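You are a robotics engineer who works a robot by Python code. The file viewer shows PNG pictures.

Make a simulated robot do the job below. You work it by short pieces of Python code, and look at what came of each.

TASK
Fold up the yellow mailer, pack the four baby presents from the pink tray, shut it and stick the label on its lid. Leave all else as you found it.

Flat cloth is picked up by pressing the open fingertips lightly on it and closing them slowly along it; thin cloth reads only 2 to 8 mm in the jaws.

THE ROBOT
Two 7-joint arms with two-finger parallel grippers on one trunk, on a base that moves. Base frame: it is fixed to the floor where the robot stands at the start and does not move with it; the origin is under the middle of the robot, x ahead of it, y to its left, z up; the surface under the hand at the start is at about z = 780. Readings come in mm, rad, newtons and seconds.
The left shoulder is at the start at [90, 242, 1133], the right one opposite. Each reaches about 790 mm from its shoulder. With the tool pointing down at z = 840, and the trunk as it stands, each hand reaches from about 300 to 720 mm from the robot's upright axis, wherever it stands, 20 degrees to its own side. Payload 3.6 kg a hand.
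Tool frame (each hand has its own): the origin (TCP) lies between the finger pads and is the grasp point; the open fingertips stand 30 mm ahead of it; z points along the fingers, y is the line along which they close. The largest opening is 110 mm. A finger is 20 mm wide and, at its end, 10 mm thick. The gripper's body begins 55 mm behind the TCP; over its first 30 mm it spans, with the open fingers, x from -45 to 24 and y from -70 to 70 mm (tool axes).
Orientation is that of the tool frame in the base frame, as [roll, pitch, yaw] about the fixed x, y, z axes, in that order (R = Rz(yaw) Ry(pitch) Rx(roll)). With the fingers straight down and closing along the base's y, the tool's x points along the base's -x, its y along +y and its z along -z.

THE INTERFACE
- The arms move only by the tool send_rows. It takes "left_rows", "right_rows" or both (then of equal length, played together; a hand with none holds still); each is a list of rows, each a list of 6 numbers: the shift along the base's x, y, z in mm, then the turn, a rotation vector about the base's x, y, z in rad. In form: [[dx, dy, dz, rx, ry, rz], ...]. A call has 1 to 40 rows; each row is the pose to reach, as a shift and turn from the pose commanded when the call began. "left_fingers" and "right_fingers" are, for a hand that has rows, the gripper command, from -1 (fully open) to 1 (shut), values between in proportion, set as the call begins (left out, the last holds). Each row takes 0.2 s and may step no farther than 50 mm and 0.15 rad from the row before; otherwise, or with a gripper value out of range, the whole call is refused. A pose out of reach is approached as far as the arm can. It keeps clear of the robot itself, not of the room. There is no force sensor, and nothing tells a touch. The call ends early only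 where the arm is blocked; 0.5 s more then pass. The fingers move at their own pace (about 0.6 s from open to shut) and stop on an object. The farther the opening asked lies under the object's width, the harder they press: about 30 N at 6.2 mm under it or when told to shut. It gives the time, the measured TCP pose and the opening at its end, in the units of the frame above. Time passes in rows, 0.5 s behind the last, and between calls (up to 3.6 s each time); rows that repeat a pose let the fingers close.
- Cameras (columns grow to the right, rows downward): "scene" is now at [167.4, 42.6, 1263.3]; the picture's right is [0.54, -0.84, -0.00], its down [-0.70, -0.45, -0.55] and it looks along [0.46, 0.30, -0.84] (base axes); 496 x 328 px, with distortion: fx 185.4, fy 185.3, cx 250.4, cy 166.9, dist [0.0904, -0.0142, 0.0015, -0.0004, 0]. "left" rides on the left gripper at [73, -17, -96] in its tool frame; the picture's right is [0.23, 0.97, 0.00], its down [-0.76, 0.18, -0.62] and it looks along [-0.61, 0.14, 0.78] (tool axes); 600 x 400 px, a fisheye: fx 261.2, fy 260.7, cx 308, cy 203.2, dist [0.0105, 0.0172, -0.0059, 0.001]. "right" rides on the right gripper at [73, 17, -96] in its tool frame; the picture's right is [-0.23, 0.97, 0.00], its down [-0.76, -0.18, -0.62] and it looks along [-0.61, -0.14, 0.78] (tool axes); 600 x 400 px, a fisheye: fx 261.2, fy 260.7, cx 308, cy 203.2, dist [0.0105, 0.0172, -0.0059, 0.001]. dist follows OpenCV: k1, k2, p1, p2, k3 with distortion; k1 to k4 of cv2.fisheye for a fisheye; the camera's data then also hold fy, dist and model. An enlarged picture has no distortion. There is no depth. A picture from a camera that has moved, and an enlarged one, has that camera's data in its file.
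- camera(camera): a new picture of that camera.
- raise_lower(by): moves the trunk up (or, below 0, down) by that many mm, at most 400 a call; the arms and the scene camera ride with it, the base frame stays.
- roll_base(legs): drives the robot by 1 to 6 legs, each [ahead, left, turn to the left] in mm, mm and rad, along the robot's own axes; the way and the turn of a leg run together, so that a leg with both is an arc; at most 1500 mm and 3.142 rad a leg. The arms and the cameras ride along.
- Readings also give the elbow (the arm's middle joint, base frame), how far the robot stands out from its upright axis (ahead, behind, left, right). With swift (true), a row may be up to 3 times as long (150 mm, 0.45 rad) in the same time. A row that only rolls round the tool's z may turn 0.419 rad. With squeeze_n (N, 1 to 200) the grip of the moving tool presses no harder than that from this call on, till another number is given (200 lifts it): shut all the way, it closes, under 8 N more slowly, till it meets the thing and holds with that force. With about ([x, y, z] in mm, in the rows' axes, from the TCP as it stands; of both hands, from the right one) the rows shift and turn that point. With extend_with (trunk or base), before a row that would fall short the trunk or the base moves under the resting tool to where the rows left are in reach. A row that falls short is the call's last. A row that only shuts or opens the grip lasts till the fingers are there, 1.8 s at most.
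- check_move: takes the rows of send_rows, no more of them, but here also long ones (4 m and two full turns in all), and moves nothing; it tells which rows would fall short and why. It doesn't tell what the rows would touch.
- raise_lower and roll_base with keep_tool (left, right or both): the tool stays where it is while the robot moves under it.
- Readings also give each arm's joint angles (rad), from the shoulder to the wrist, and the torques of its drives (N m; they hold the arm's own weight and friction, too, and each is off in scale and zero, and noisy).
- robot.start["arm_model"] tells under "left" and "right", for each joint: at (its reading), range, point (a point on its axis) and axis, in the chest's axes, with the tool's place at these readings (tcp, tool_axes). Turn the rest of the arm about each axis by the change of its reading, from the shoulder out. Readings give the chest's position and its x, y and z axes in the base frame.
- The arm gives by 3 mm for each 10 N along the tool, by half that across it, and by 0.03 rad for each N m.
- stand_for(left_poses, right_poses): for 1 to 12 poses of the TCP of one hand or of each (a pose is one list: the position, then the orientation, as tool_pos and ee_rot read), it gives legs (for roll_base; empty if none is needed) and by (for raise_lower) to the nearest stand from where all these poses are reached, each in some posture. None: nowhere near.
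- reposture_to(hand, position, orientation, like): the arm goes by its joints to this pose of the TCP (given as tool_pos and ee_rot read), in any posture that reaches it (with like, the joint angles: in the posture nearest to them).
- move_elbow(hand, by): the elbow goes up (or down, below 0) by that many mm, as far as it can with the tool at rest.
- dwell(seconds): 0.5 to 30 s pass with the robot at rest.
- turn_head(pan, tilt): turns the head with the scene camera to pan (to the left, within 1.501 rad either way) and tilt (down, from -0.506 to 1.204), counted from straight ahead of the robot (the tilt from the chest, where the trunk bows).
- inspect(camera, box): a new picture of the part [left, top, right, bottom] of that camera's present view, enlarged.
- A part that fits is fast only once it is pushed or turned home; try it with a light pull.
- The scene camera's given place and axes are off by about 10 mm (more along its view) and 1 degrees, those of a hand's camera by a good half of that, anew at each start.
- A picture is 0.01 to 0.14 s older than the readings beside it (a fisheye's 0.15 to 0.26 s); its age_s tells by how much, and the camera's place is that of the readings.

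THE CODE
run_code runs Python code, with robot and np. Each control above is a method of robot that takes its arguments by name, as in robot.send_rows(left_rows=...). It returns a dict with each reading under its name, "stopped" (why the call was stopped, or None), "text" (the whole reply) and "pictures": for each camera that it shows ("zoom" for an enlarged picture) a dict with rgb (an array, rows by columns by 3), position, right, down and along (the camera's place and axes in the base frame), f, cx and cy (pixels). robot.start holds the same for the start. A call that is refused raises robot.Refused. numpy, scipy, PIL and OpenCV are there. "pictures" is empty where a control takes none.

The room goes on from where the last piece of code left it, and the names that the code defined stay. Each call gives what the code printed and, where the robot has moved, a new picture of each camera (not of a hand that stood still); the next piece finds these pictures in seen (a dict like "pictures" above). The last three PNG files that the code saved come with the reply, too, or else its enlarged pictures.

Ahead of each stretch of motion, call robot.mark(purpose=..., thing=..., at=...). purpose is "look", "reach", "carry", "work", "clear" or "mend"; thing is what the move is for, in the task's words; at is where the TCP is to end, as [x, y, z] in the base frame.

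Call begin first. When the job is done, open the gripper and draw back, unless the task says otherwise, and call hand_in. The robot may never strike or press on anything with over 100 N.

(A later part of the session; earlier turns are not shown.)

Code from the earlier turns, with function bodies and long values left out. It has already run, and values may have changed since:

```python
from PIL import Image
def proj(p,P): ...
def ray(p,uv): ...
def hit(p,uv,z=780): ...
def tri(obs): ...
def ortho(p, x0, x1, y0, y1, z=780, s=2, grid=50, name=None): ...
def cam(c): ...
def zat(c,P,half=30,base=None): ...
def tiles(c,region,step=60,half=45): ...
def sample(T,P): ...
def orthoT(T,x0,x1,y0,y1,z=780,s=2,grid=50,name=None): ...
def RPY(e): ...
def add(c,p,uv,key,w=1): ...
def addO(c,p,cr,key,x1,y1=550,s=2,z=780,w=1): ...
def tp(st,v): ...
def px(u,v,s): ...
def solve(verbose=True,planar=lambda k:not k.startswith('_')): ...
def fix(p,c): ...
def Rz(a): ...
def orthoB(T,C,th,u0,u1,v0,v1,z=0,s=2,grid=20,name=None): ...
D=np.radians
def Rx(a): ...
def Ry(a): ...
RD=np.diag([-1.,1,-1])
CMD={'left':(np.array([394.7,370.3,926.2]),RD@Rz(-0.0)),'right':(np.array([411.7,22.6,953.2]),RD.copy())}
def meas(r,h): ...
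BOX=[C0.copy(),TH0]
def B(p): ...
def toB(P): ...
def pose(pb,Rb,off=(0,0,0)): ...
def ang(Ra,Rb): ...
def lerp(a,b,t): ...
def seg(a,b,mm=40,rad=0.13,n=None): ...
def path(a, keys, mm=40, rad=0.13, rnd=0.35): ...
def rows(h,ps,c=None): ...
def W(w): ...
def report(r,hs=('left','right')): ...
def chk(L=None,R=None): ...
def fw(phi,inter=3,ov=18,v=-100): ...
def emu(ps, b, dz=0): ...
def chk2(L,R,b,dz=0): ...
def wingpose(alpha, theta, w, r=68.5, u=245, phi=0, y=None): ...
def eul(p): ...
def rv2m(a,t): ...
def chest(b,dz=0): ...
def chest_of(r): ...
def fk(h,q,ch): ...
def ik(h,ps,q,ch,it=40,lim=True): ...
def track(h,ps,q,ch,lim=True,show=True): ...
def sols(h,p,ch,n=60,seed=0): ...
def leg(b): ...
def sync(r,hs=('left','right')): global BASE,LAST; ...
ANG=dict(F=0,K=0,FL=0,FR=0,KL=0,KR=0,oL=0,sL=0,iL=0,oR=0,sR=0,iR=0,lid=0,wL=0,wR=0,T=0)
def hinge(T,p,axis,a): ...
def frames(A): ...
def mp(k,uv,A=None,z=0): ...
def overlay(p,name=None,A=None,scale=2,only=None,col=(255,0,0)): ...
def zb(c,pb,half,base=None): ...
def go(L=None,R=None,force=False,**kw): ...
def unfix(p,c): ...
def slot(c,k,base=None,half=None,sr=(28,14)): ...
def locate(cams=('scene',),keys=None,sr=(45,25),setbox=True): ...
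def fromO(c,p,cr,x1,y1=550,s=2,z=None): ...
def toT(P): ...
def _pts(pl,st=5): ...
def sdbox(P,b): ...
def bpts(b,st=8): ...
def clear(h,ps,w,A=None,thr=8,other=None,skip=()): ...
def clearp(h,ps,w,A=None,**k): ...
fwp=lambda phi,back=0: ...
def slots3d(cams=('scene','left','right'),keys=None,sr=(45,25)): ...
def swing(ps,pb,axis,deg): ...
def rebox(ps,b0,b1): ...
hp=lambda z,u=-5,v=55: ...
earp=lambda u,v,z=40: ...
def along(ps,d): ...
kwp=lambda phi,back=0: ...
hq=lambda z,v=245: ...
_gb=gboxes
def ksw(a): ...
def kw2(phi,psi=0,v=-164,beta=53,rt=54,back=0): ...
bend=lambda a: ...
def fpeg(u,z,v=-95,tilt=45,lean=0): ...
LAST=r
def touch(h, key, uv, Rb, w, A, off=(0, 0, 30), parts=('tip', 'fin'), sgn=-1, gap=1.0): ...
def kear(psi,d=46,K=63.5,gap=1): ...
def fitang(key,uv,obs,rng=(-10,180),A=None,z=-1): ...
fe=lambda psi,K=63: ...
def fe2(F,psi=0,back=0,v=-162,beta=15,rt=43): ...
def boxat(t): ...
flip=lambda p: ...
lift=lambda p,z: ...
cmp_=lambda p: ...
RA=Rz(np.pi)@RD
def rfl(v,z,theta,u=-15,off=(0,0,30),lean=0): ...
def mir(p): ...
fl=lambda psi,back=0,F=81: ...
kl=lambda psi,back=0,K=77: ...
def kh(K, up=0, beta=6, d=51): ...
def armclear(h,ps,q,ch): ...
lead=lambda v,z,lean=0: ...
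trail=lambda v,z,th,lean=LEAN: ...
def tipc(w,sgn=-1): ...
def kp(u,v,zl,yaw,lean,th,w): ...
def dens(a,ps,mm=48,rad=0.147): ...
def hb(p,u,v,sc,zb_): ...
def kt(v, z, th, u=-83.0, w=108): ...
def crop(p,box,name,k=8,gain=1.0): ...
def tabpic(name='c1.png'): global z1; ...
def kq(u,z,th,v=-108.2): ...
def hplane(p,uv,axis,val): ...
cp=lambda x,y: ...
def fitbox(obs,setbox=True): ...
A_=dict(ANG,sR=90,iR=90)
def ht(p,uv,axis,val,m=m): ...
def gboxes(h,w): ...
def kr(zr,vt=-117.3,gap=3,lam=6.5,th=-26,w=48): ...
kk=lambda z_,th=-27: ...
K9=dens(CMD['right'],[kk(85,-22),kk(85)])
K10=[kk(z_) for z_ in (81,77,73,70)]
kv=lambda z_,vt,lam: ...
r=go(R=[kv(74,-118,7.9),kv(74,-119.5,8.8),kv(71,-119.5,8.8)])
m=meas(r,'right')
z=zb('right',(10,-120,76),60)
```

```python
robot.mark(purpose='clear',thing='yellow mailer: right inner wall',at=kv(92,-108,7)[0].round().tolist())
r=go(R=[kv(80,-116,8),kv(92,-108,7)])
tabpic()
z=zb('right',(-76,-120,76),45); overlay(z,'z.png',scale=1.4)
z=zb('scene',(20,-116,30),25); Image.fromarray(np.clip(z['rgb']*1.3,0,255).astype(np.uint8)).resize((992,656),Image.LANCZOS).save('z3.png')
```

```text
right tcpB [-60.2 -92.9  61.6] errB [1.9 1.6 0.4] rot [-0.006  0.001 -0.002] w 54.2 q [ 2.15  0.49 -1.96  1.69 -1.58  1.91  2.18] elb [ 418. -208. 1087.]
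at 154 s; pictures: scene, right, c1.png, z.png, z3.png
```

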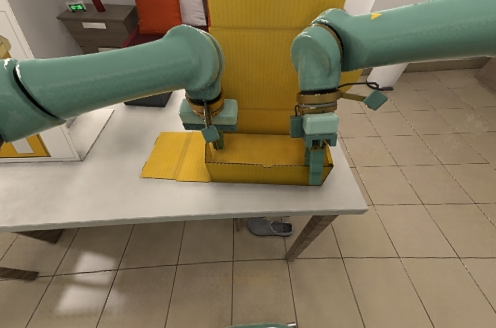

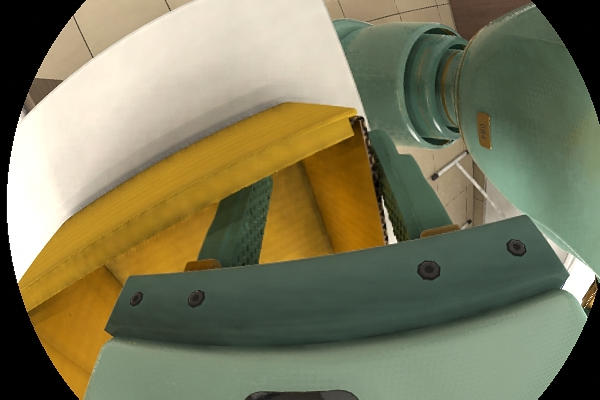

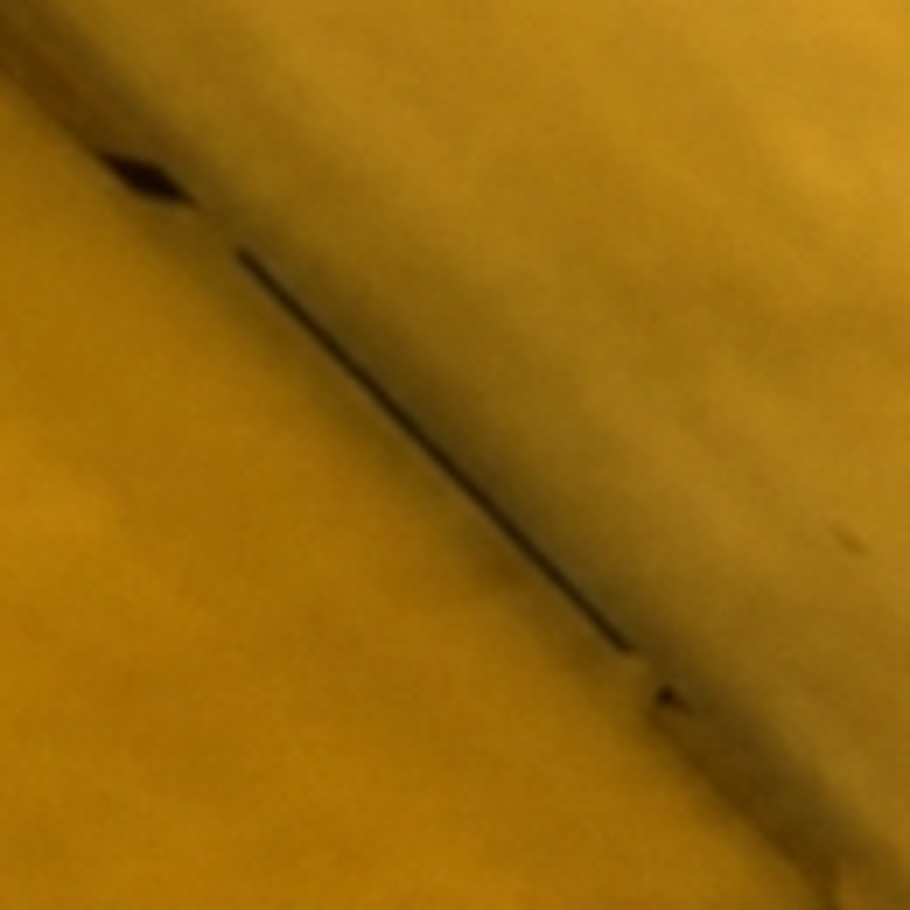

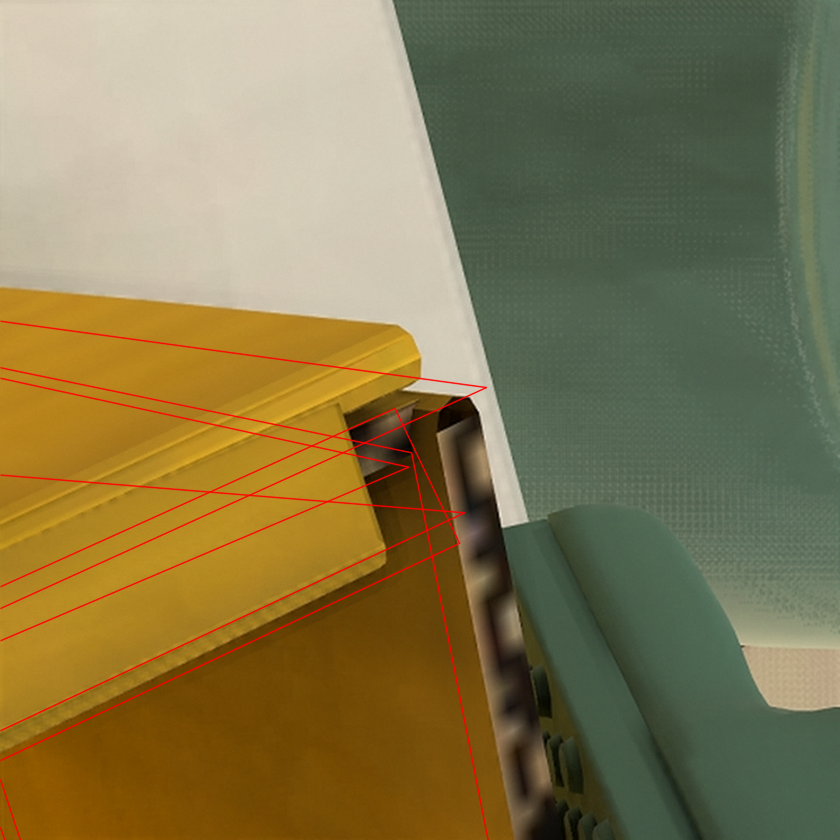

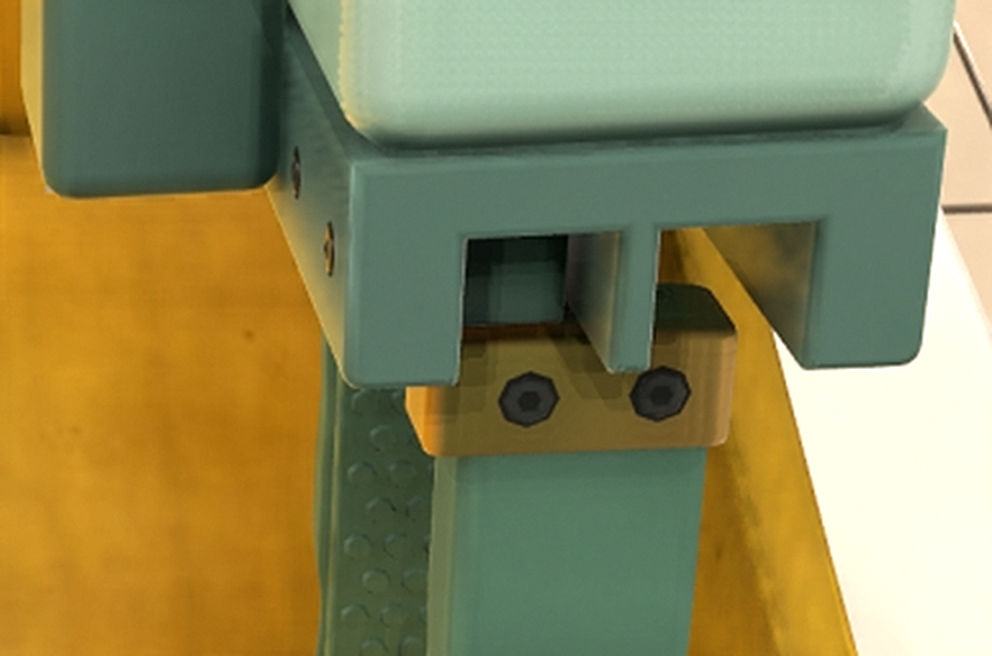

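```python
ANG.update(F=86,sR=82,iR=98,FR=90,KR=90,oR=90)
c0=B((28,125,0)); dth=D(0.55); BOX[:]=[c0+Rz(dth)@(BOX[0]-c0),BOX[1]+dth]
overlay(fix(cam('scene'),'scene'),'s.png',scale=2.6)
def rhold(F=89,v=-45,zt=1.5): return swing(pose([-79,v,zt],Rz(D(-90))@RA,(0,0,31)),(-79,0,-1),(0,1,0),F-90)
H1=dens(CMD['right'],[cmp_(p) for p in path(meas(LAST,'right'),[rhold()],mm=20,rad=0.125)])
for p in H1: print(toB(p[0]).round(1))
clearp('right',H1,54,thr=7,other=(CMD['left'],2))
LAM=22; UT=15
def lp(v,z,th,off,u=None,lam=None): return pose([UT if u is None else u,v,z],Rx(-D(th))@Ry(-D(LAM if lam is None else lam))@RD,off)
w=40
LO=(10,-w/2-10,31); LPd=(10,-w/2,31); TP=(10,w/2,31)
def arc(phi,o,d=30):
    A=dict(ANG,oL=o,sL=phi/2,iL=phi/2); P=mp('iL',(UT,208.3+d),A,z=-2); return lp(P[1],P[2],max(0,86-phi),LPd),A
TAU=12
def tilt(p,t): return swing(p,(0,-124,-2),(1,0,0),t)
print('flap end tilted',(Rx(D(TAU))@np.array([0,284+124,0])+[0,-124,-2]).round())
for phi,o in((0,87),(15,86),(30,86),(45,86),(60,86),(75,86),(90,86),(105,86),(120,87),(135,88)):
    p,A=arc(phi,o); print(phi,'lead',toB(p[0]+p[1]@np.array(LPd)).round(1),'trail',toB(p[0]+p[1]@np.array(TP)).round(1),clear('left',p,w,A=dict(A,FL=90,KL=90,K=83,F=89),thr=8,other=(rhold(),2)))
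```

```text
[-68.1 -84.1  54.8]
[-71.5 -74.7  49. ]
[-75.  -65.3  43.2]
[-78.4 -55.9  37.3]
[-81.9 -46.5  31.5]
0 [('F', 'fin+', 2.4)]
1 [('F', 'fin+', 5.7)]
2 [('floor', 'tip-', 5.6)]
3 [('floor', 'tip-', 3.2), ('table', 'tip-', 5.2)]
4 [('floor', 'tip-', 1.0), ('table', 'tip+', 1.9)]
flap end tilted [  0. 275.  83.]
0 lead [ 15.  130.  114.1] trail [ 15.  132.8  74.2] [('oL', 'tip+', 4.9), ('sL', 'tip+', 5.9), ('iL', 'tip-', -0.2)]
15 lead [ 15.  123.4 113.7] trail [ 15.  136.4  75.9] [('oL', 'tip+', 7.2), ('sL', 'tip+', 7.2), ('iL', 'tip-', -0.2)]
30 lead [ 15.  115.1 111.4] trail [ 15.  137.4  78.2] [('oL', 'tip+', 8.0), ('sL', 'tip+', 8.0), ('iL', 'tip-', -0.2)]
45 lead [ 15.  107.6 107.1] trail [ 15.  137.8  80.8] [('iL', 'tip-', -0.2)]
60 lead [ 15.  101.4 101.1] trail [ 15.  137.4  83.5] [('iL', 'tip-', -0.2)]
75 lead [15.  97.  93.8] trail [ 15.  136.3  86.1] [('iL', 'tip-', -0.2)]
90 lead [15.  94.5 85.7] trail [ 15.  134.5  85.7] [('iL', 'tip-', 0.0)]
105 lead [15.  94.2 77.2] trail [ 15.  134.2  77.2] [('oL', 'tip+', 4.6), ('sL', 'tip+', 4.6), ('iL', 'tip-', 0.4)]
120 lead [15.  94.7 68.6] trail [ 15.  134.7  68.6] [('oL', 'tip+', 6.5), ('sL', 'tip+', 6.5), ('iL', 'tip-', 0.4)]
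135 lead [15.  97.4 60.8] trail [ 15.  137.4  60.8] [('iL', 'tip-', 0.4)]
at 154 s; pictures: s.png
```

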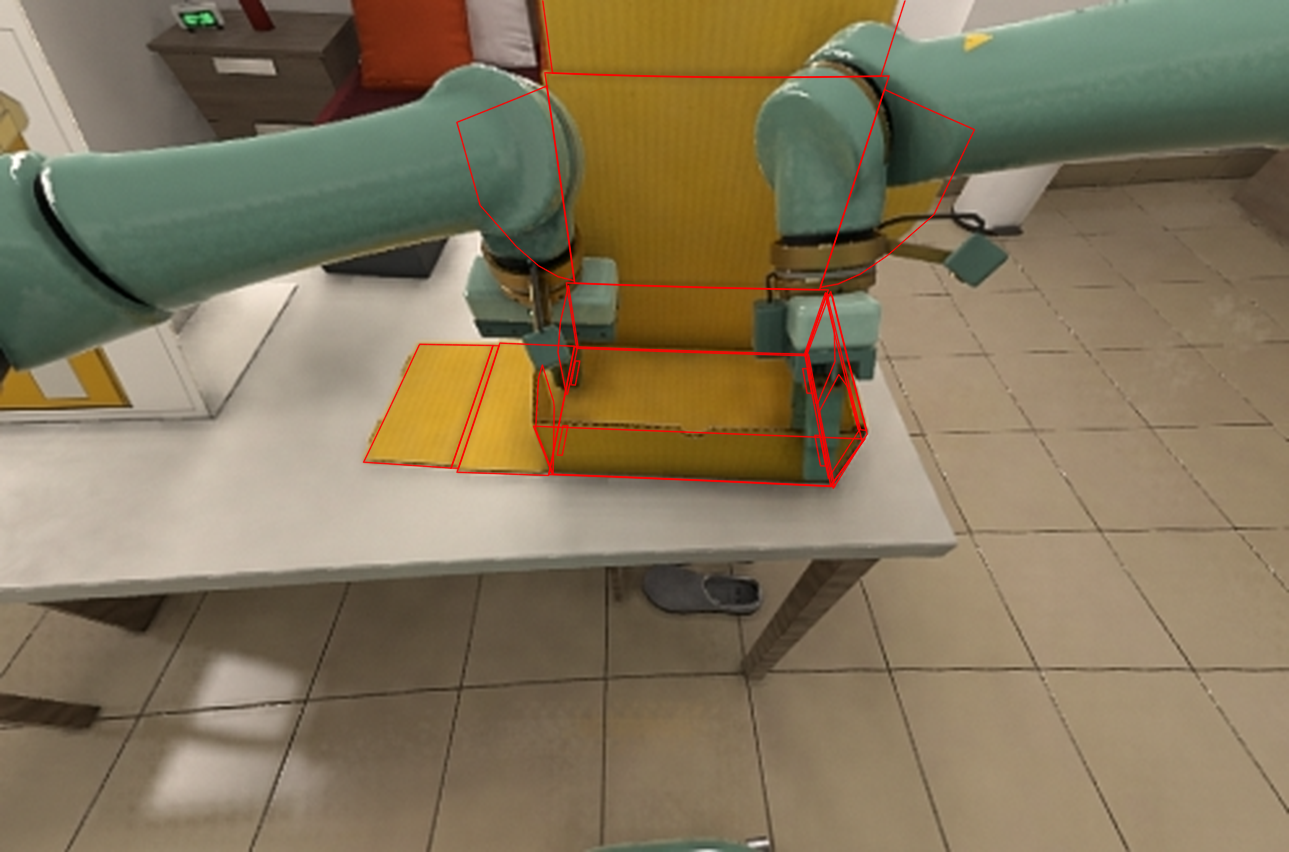

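```python
TAU=13
Lc=meas(LAST,'left')
A0=lift(Lc,98)
LA=path(Lc,[A0,lp(225,125,28,(0,0,31),lam=16),lp(306,85,56,LO),lp(297,58,62,LO)],mm=42,rad=0.14)
LB=path(LA[-1],[lp(245,60,62,LO),lp(222,73,70,LO),lp(168,48,82,TP),lp(127,66,86,TP)],mm=22,rad=0.1)
LC=[arc(phi,o)[0] for phi,o in((6,88),(14,87),(22,87),(30,87),(38,87),(46,87),(54,86.5),(62,86.5),(70,86.5),(78,86.5),(86,86.5),(96,86.5),(108,87),(120,87))]
LD=[lp(99,z_,0,LPd) for z_ in(58,45,32,22)]
for nm,X in(('A',LA),('B',LB)): print(nm,[tuple(toB(p[0]+p[1]@np.array(LO)).round().astype(int).tolist()) for p in X])
A_=dict(ANG,K=83,F=89,KL=78)
print('LA');clearp('left',LA,w,A=A_,thr=14,other=(rhold(),2))
print('LB');clearp('left',LB,w,A=dict(A_,FL=90,KL=90),thr=14,skip=('oL','sL','iL'),other=(rhold(),2))
print('LD');clearp('left',LD+[lp(116,4,0,(10,-4,31))],[w]*4+[8],A=dict(A_,FL=90,KL=90,oL=90,sL=80,iL=100),thr=14,skip=('FL','KL'),other=(rhold(),2))
q=np.array(LAST['left_joint angles']); ch=chest_of(LAST)
print(armclear('left',LA+LB+LC+LD,q,ch))
_=track('left',(LA+LB+LC+LD)[::2],q,ch)
r=chk(L=(LA+LB+LC+LD)[1::2]); r=chk(R=H1+[tilt(H1[-1],t) for t in(5,9,13)])
```

```text
A [(20, 91, 38), (20, 93, 76), (17, 113, 104), (14, 138, 114), (10, 164, 124), (8, 191, 129), (8, 218, 125), (10, 245, 113), (12, 273, 100), (15, 301, 87), (15, 297, 58)]
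B [(15, 276, 59), (15, 255, 60), (15, 235, 65), (15, 218, 74), (15, 199, 82), (15, 180, 90), (15, 161, 98), (15, 142, 107), (15, 124, 116)]
LA
0 [('KL', 'fin+', 5.4)]
1 [('KL', 'tip+', 9.5)]
9 [('card', 'body', 5.6)]
10 [('card', 'sens', -6.7), ('table', 'tip+', 7.0)]
LB
0 [('card', 'wrist', -0.9), ('table', 'tip+', 7.8)]
1 [('card', 'wrist', 1.4), ('table', 'tip+', 8.6)]
2 [('card', 'wrist', 9.2), ('table', 'tip+', 12.9)]
3 [('card', 'wrist', 13.1)]
8 [('KL', 'tip+', 6.2)]
LD
4 [('floor', 'tip-', 4.1), ('F', 'cam', 8.9), ('oL', 'body', -0.2), ('sL', 'body', -1.0), ('iL', 'body', -1.0), ('table', 'tip+', 6.0)]
[228, 241, 240, 232, 224, 206, 177, 149, 130, 111, 85, 87, 89, 87, 83, 83, 87, 96, 109, 124, 134, 150, 169, 188, 206, 221, 233, 243, 251, 259, 267, 264, 262, 259, 255, 250, 245, 242]
0 [ 1.86  0.37 -1.48  1.58  2.1  -1.96  1.74] err 0.0 elbow [ 266.  468. 1019.] wrist [ 454.  249. 1040.]
1 [ 1.95  0.49 -1.4   1.65  2.21 -1.97  1.73] err 0.0 elbow [ 245.  500. 1046.] wrist [ 437.  291. 1102.]
2 [ 1.8   0.76 -1.2   1.82  2.14 -1.78  1.54] err 0.0 elbow [ 184.  562. 1013.] wrist [ 396.  386. 1101.]
3 [ 1.58  0.99 -1.01  1.85  2.16 -1.53  1.24] err 0.0 elbow [116. 597. 981.] wrist [ 365.  478. 1069.]
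4 [ 1.3   1.12 -0.87  1.73  2.32 -1.29  0.82] err 0.0 elbow [ 63. 609. 954.] wrist [ 345.  565. 1002.]
5 [ 1.05  1.1  -0.77  1.56  2.58 -1.18  0.44] err 0.0 elbow [ 46. 603. 920.] wrist [335. 611. 911.]
6 [ 1.06  1.07 -0.81  1.67  2.46 -1.06  0.52] err 0.0 elbow [ 53. 599. 915.] wrist [341. 569. 913.]
7 [ 1.01  1.01 -0.78  1.71  2.5  -0.97  0.49] err 0.0 elbow [ 60. 590. 897.] wrist [345. 541. 897.]
8 [ 0.97  0.94 -0.77  1.75  2.51 -0.87  0.47] err 0.0 elbow [ 70. 578. 877.] wrist [350. 506. 885.]
9 [ 0.96  0.86 -0.78  1.8   2.48 -0.76  0.48] err 0.0 elbow [ 82. 564. 862.] wrist [355. 469. 880.]
10 [ 1.09  0.88 -0.88  1.86  2.34 -0.69  0.63] err 0.0 elbow [ 97. 572. 884.] wrist [358. 450. 912.]
11 [ 1.39  0.93 -1.12  1.93  2.03 -0.75  1.  ] err 0.0 elbow [118. 586. 937.] wrist [361. 431. 968.]
12 [ 1.62  0.88 -1.26  1.97  1.84 -0.97  1.34] err 0.0 elbow [148. 581. 974.] wrist [ 366.  395. 1016.]
13 [ 1.8   0.77 -1.37  1.97  1.79 -1.25  1.57] err 0.0 elbow [ 182.  562. 1009.] wrist [ 372.  348. 1052.]
14 [ 1.96  0.62 -1.5   1.94  1.82 -1.51  1.74] err 0.0 elbow [ 218.  531. 1046.] wrist [ 380.  292. 1073.]
15 [ 2.09  0.44 -1.64  1.86  1.91 -1.73  1.87] err 0.0 elbow [ 249.  487. 1082.] wrist [ 388.  233. 1078.]
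16 [ 2.07  0.44 -1.65  1.87  1.87 -1.72  1.87] err 0.0 elbow [ 251.  486. 1074.] wrist [ 389.  232. 1065.]
17 [ 2.03  0.46 -1.66  1.88  1.82 -1.7   1.87] err 0.0 elbow [ 249.  491. 1063.] wrist [ 388.  238. 1048.]
18 [ 1.98  0.46 -1.68  1.89  1.75 -1.67  1.87] err 0.0 elbow [ 251.  492. 1047.] wrist [ 388.  238. 1022.]
every row is in reach
every row is in reach
at 154 s; pictures: scene
```

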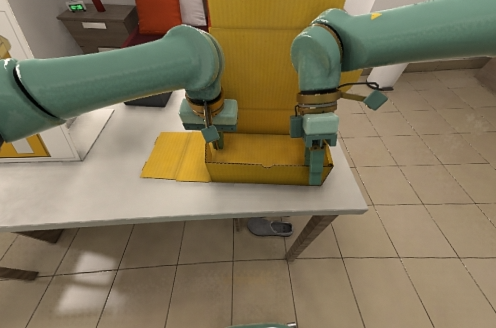

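```python
UT=-8
def mkL():
    global LA,LB,LC,LD
    Lc=meas(LAST,'left')
    LA=path(Lc,[lift(Lc,98),lp(225,125,28,(0,0,31),u=-15,lam=16),lp(306,85,56,LO,u=-48),lp(297,58,62,LO,u=-48)],mm=42,rad=0.14)
    LB=path(LA[-1],[lp(245,60,62,LO,u=-44),lp(222,73,70,LO,u=-36),lp(168,48,82,TP,u=-15),lp(127,66,86,TP)],mm=22,rad=0.1)
    LC=[arc(phi,o)[0] for phi,o in((6,88),(14,87),(22,87),(30,87),(38,87),(46,87),(54,86.5),(62,86.5),(70,86.5),(78,86.5),(86,86.5),(96,86.5),(108,87),(120,87))]
    LD=[lp(99,z_,0,LPd) for z_ in(58,45,32,22)]
mkL()
print('LA');clearp('left',LA,w,A=A_,thr=35,other=(rhold(),2),skip=('floor','K','KL','FL','F','oL','sL','iL','lid','wL'))
print('LB');clearp('left',LB,w,A=dict(A_,FL=90,KL=90),thr=20,skip=('oL','sL','iL'),other=(rhold(),2))
print('LD');clearp('left',LD+[lp(116,4,0,(10,-4,31))],[w]*4+[8],A=dict(A_,FL=90,KL=90,oL=90,sL=80,iL=100),thr=14,skip=('FL','KL'),other=(rhold(),2))
print(armclear('left',LA+LB,q,ch))
r=chk(L=(LA+LB+LC+LD)[1::2])
```

```text
LA
0 [('hand', 'wrist', 75.8)]
1 [('hand', 'house', 77.6)]
2 [('hand', 'body', 104.1)]
10 [('card', 'sens', 34.2), ('table', 'tip+', 7.0)]
LB
0 [('table', 'tip+', 7.9)]
1 [('table', 'tip+', 8.7)]
2 [('table', 'tip+', 13.2)]
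8 [('FL', 'tip+', 6.4), ('KL', 'tip+', 13.0)]
LD
4 [('floor', 'tip-', 4.1), ('oL', 'body', -0.4), ('sL', 'body', -0.9), ('iL', 'body', -0.9), ('table', 'tip+', 6.0)]
[228, 241, 242, 238, 236, 227, 206, 187, 176, 164, 139, 140, 140, 134, 125, 119, 116, 117, 125, 137]
every row is in reach
at 154 s; pictures: scene
```

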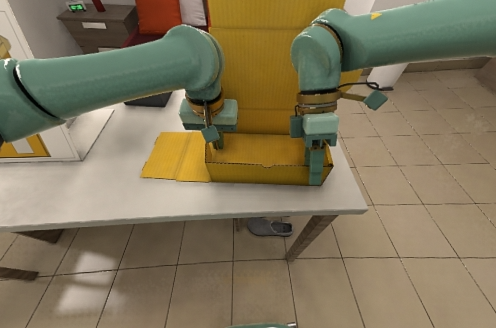

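```python
robot.mark(purpose='reach',thing='yellow mailer: front wall',at=H1[-1][0].round().tolist())
r=go(R=H1,quiet=True)
r=go(R=[CMD['right']],rw=0)
robot.mark(purpose='reach',thing='yellow mailer: under the left side flap',at=LA[-1][0].round().tolist())
r=go(L=[lift(CMD['left'],8)],lw=w,quiet=True)
r=go(L=dens(CMD['left'],LA[:6]))
ANG.update(F=89,K=83,KL=76)
overlay(fix(cam('scene'),'scene'),'s.png',scale=2.6); overlay(fix(cam('right'),'right'),'r.png',scale=1.5); overlay(fix(cam('left'),'left'),'l.png',scale=1.5)
```

```text
right tcpB [-78.3 -45.3  31.6] errB [3.6 1.2 0.1] rot [-0.001 -0.002  0.002] w 2.5 q [ 2.17  0.49 -1.92  2.08 -1.93  1.51  2.78] elb [ 419. -204. 1087.]
left tcpB [-19.1 233.5 146.8] errB [0.3 1.8 1.5] rot [-0.002 -0.003 -0.002] w 40.4 q [ 1.75  0.96 -1.13  1.98  2.17 -1.63  1.46] elb [ 134.  595. 1000.]
at 159 s; pictures: scene, right, left, s.png, r.png, l.png
```

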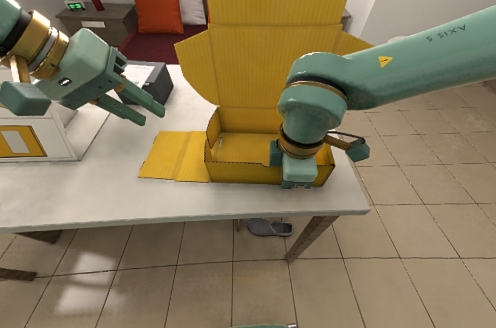

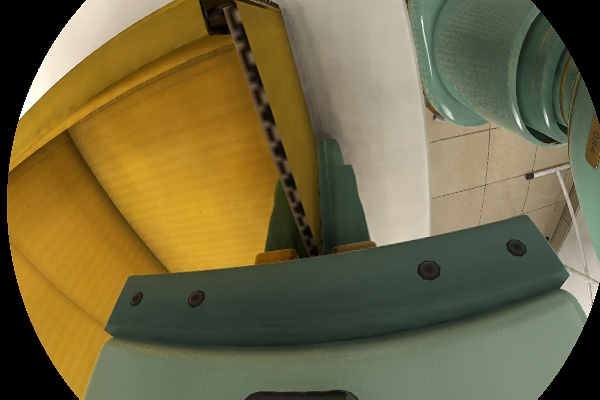

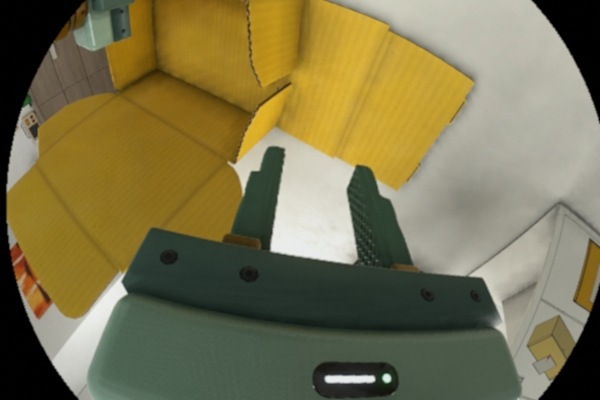

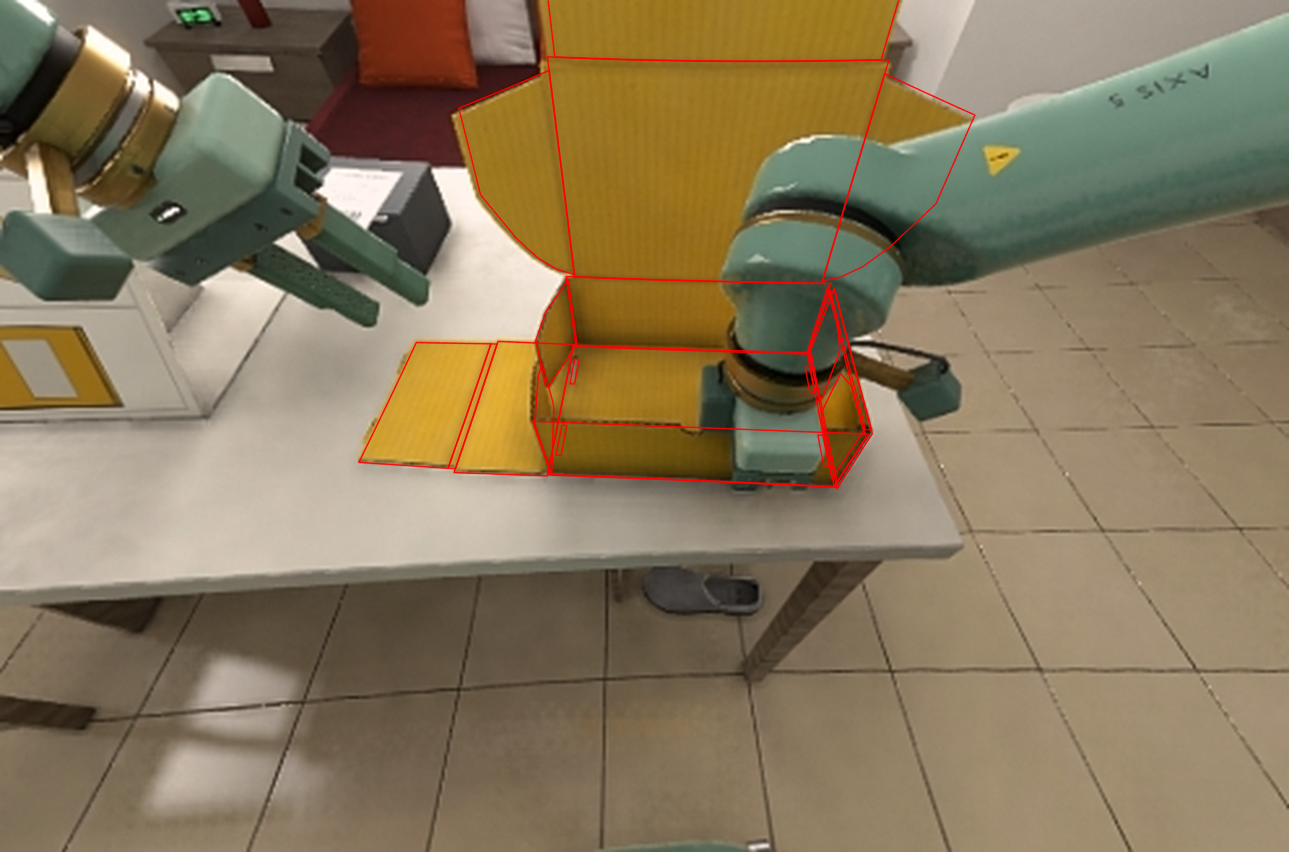

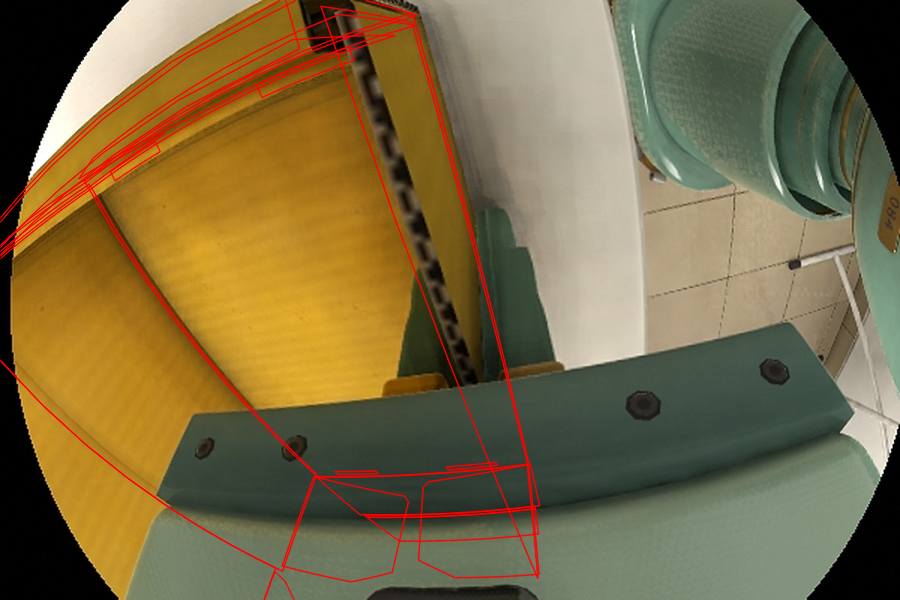

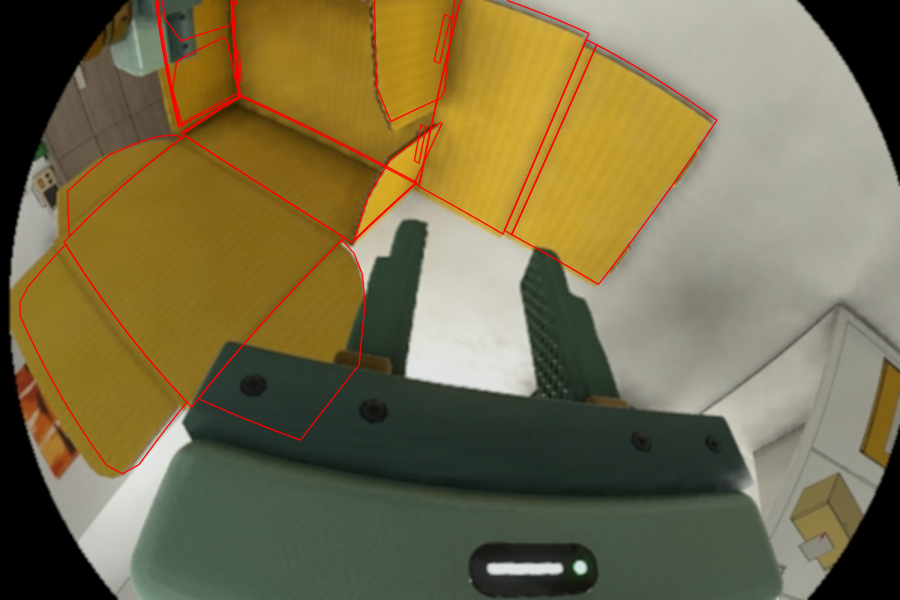

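```python
HOLD=CMD['right']
z=zb('left',(10,-116,10),50); Image.fromarray(np.clip(z['rgb']*1.5,0,255).astype(np.uint8)).resize((900,900),Image.LANCZOS).save('z.png')
Rt=[lift(tilt(HOLD,t),0.5) for t in(2.5,5.5,8.5,11,13)]
robot.mark(purpose='work',thing='yellow mailer: tip it to raise the left flap',at=Rt[-1][0].round().tolist())
r=go(L=LA[6:],R=Rt)
Image.fromarray(cam('scene')['rgb']).resize((1290,853),Image.LANCZOS).save('s.png')
Image.fromarray(cam('left')['rgb']).resize((900,600),Image.LANCZOS).save('l.png')
```

```text
left tcpB [-49.8 340.   46.1] errB [ 0.5  0.3 -0.6] rot [ 0.003 -0.002  0.007] w 40.4 q [ 1.02  1.37 -0.92  1.83  2.73 -0.96  0.25] elb [-13. 622. 965.]
right tcpB [-79.7 -54.3  49.2] errB [2.1 1.7 0.7] rot [-0.007  0.002 -0.003] w 2.8 q [ 2.12  0.69 -1.82  2.18 -1.91  1.37  2.77] elb [ 407. -262. 1066.]
at 161 s; pictures: scene, right, left, z.png, s.png, l.png
```

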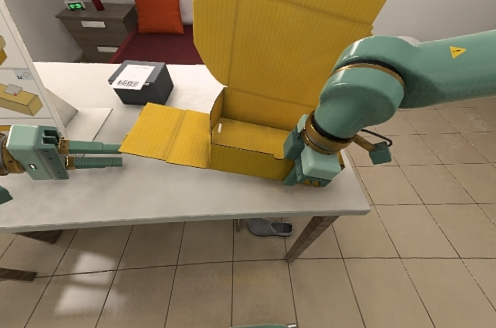

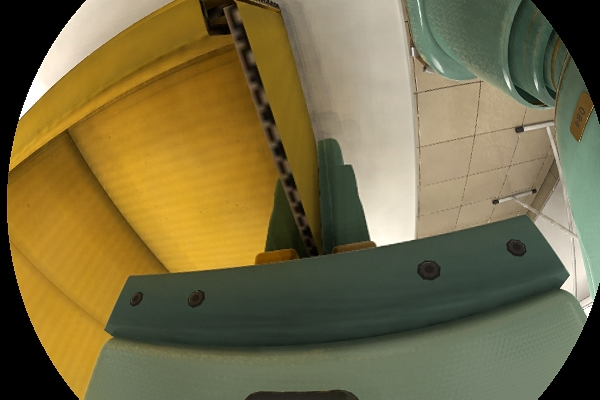

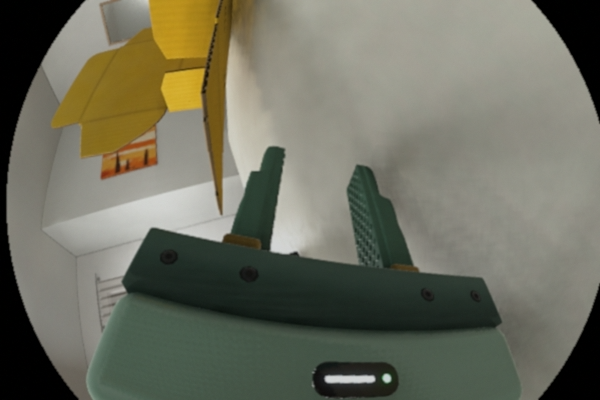

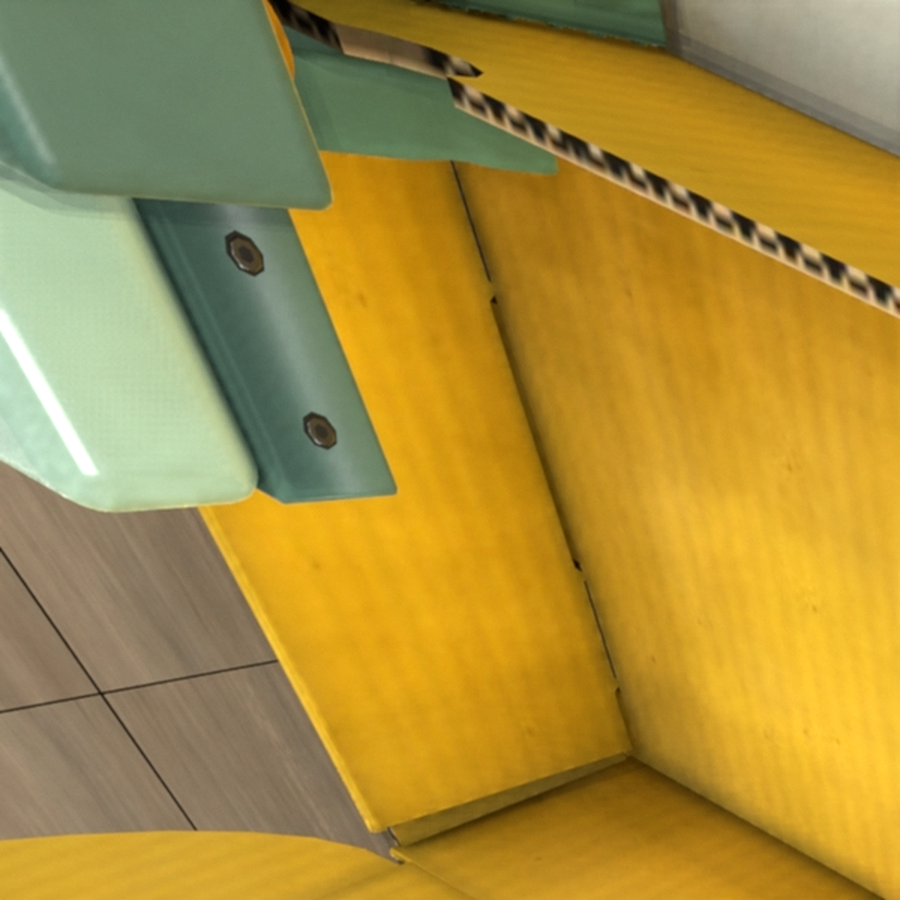

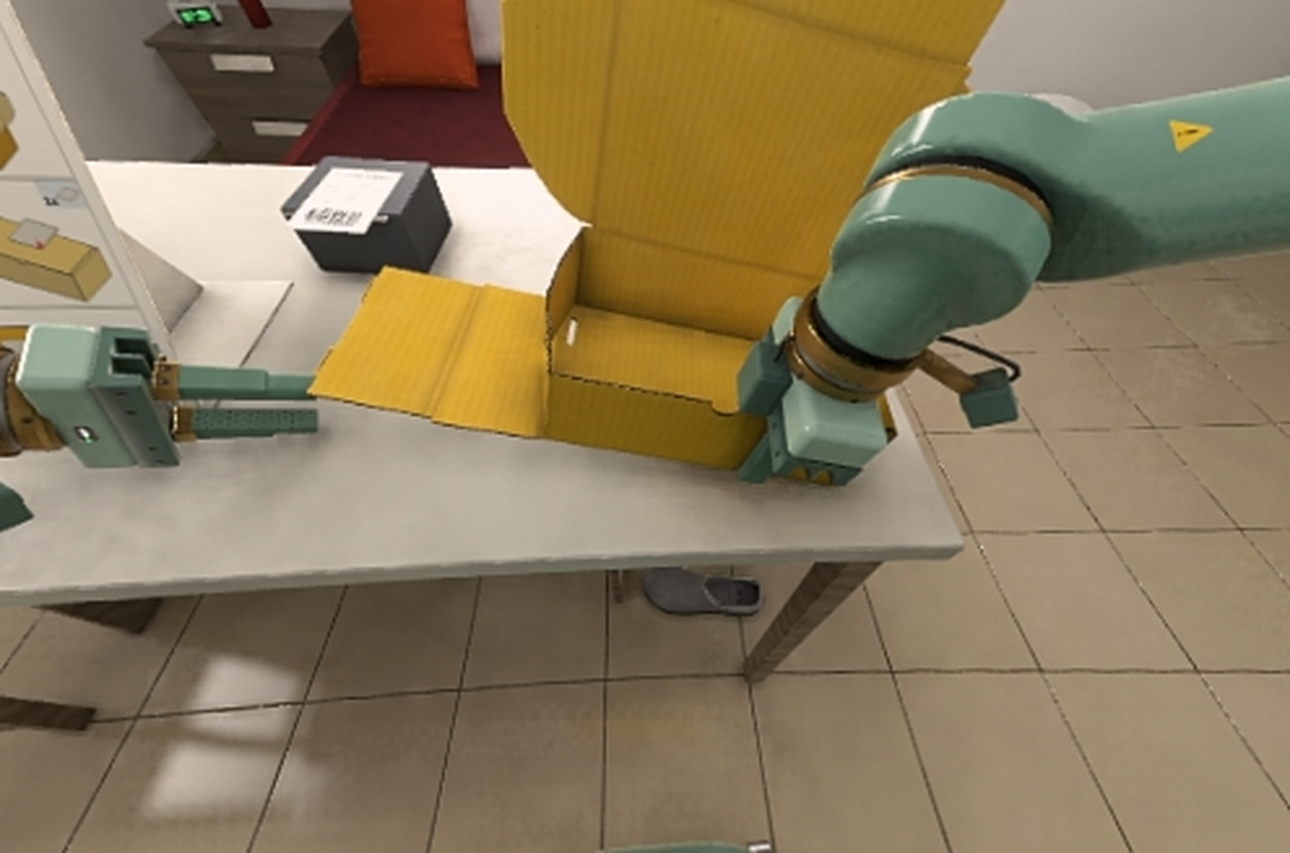

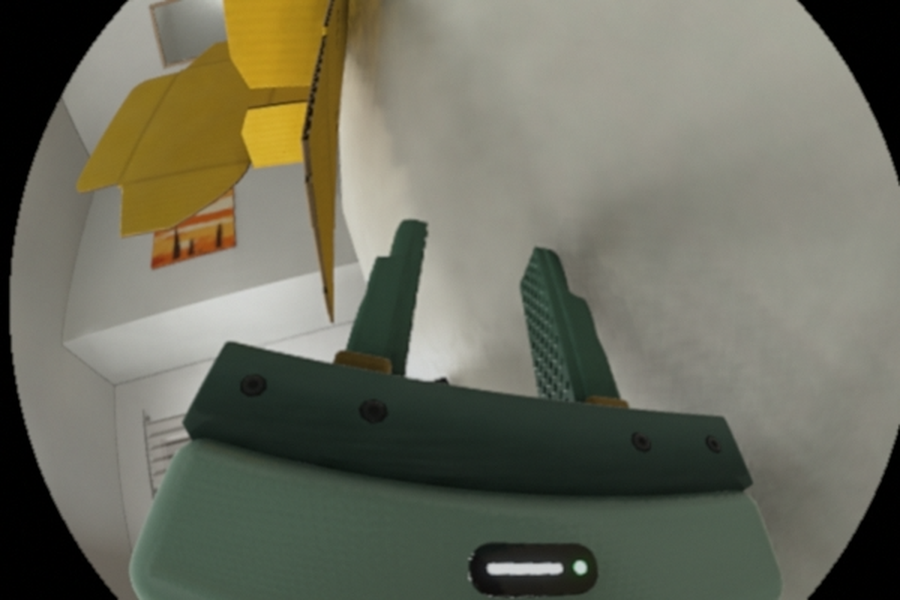

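```python
Rt=[lift(tilt(HOLD,t),0.5) for t in(12.5,9.5,5,1)]+[lift(HOLD,-6),lift(HOLD,-10)]
robot.mark(purpose='work',thing='yellow mailer: raise the left side wall',at=LB[-1][0].round().tolist())
r=go(L=LB,R=Rt)
print(r['left_joint torques'],r['right_joint torques'])
ANG.update(oL=88,FL=88,KL=88,sL=1,iL=1)
overlay(fix(cam('scene'),'scene'),'s.png',scale=2.6); overlay(fix(cam('left'),'left'),'l.png',scale=1.5)
z=zb('scene',(0,110,40),45); overlay(z,'z.png',scale=2)
```

```text
left tcpB [-11.8 158.7  87.7] errB [-1.5  0.7 -0.5] rot [-0.002 -0.002 -0.001] w 40.4 q [ 0.96  0.91 -0.83  1.93  2.48 -0.62  0.46] elb [ 75. 574. 863.]
right tcpB [-79.1 -47.4  31.8] errB [ 2.8 -0.9 10.3] rot [ 0.007 -0.013 -0.013] w 3.0 q [ 2.15  0.5  -1.9   2.09 -1.96  1.52  2.8 ] elb [ 417. -208. 1083.]
[11.14, 4.24, 6.08, 2.81, 0.48, 0.26, 0.02] [4.99, -3.23, 1.11, 1.42, 0.45, -0.94, -0.34]
at 164 s; pictures: scene, right, left, s.png, l.png, z.png
```

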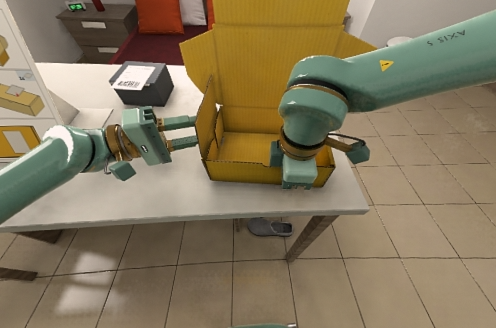

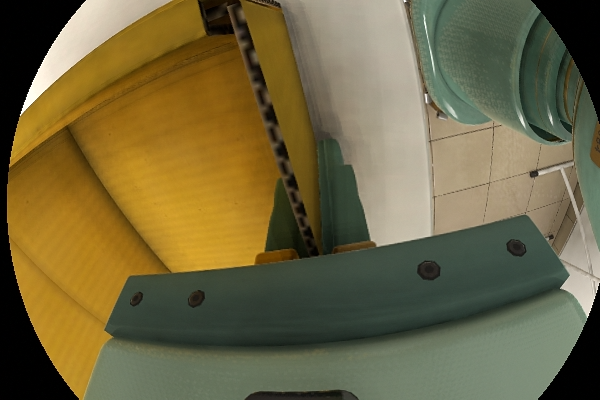

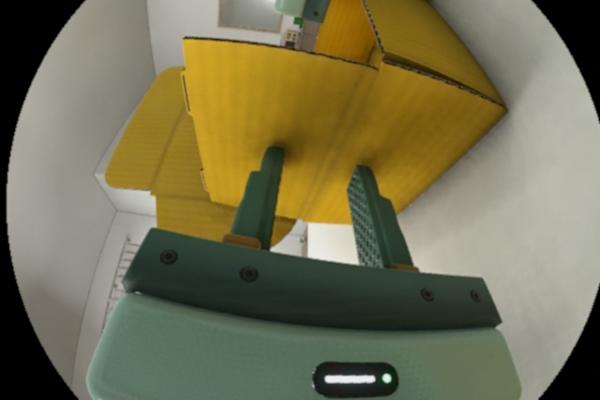

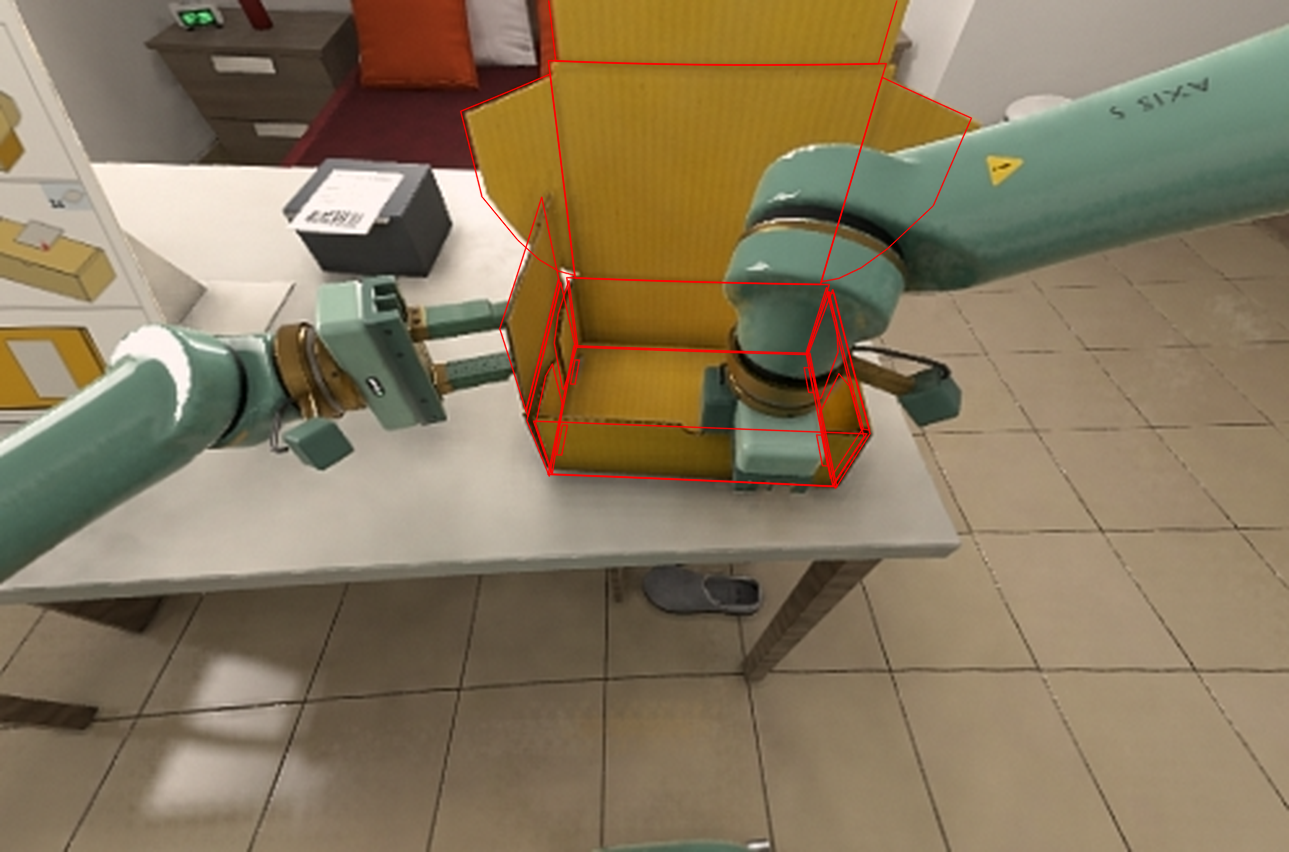

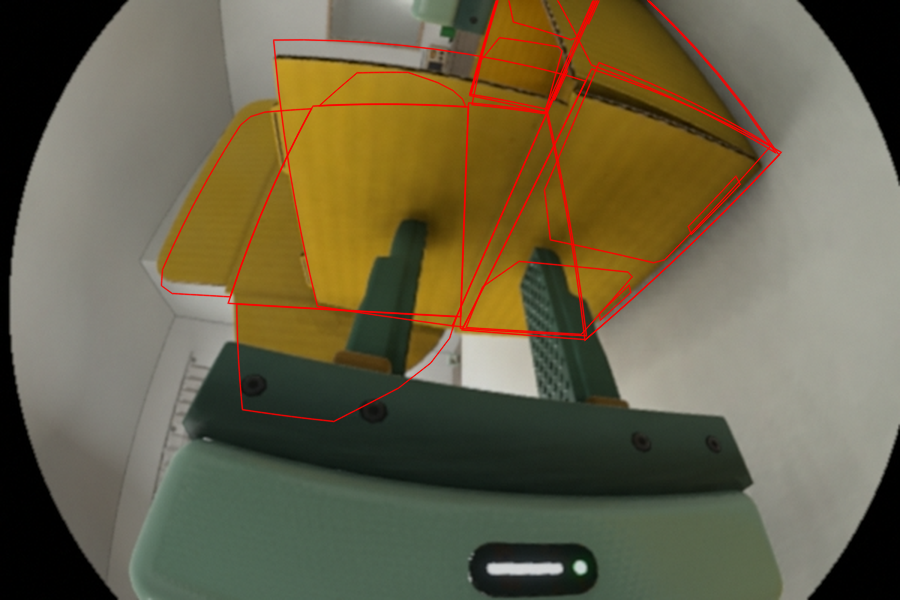

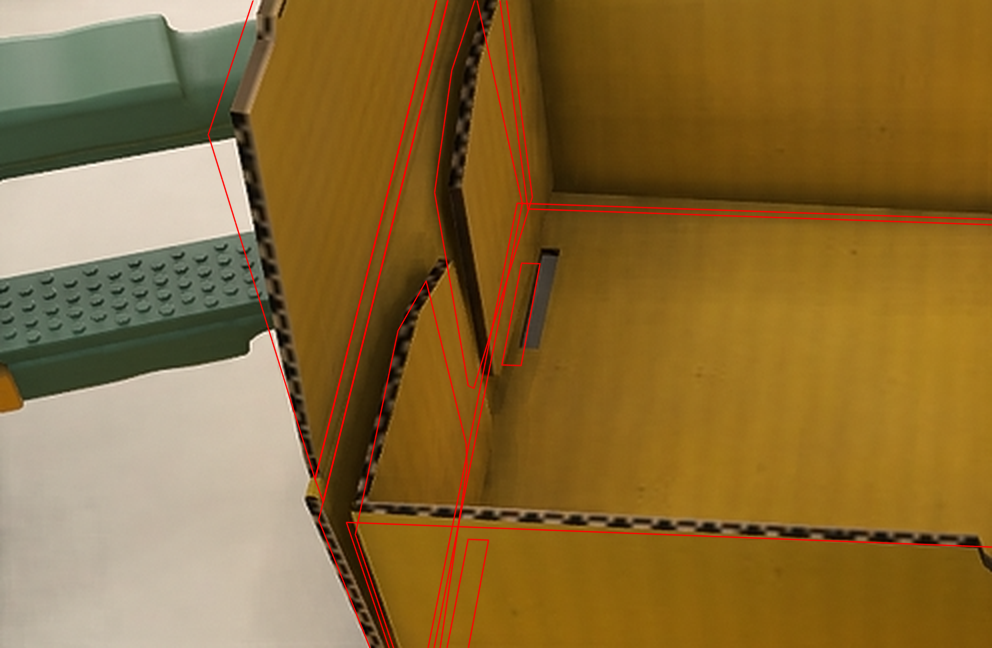

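```python
pl=fix(cam('left'),'left'); zl=zb('left',(-79,122,0),35); overlay(zl,'zl.png',scale=1.2)
print(hb(z,549,251,2,0),hb(z,530,348,2,0),hb(z,555,193,2,0),hb(z,354,511,2,76.5))
zr=zb('scene',(-79,-122,40),25); overlay(zr,'zr.png',scale=2)
```

```text
[ 62.8 112.7   0. ] [ 31. 113.   0.] [ 82.9 113.9   0. ] [-76.8 119.4  76.5]
at 164 s; pictures: zl.png, zr.png
```

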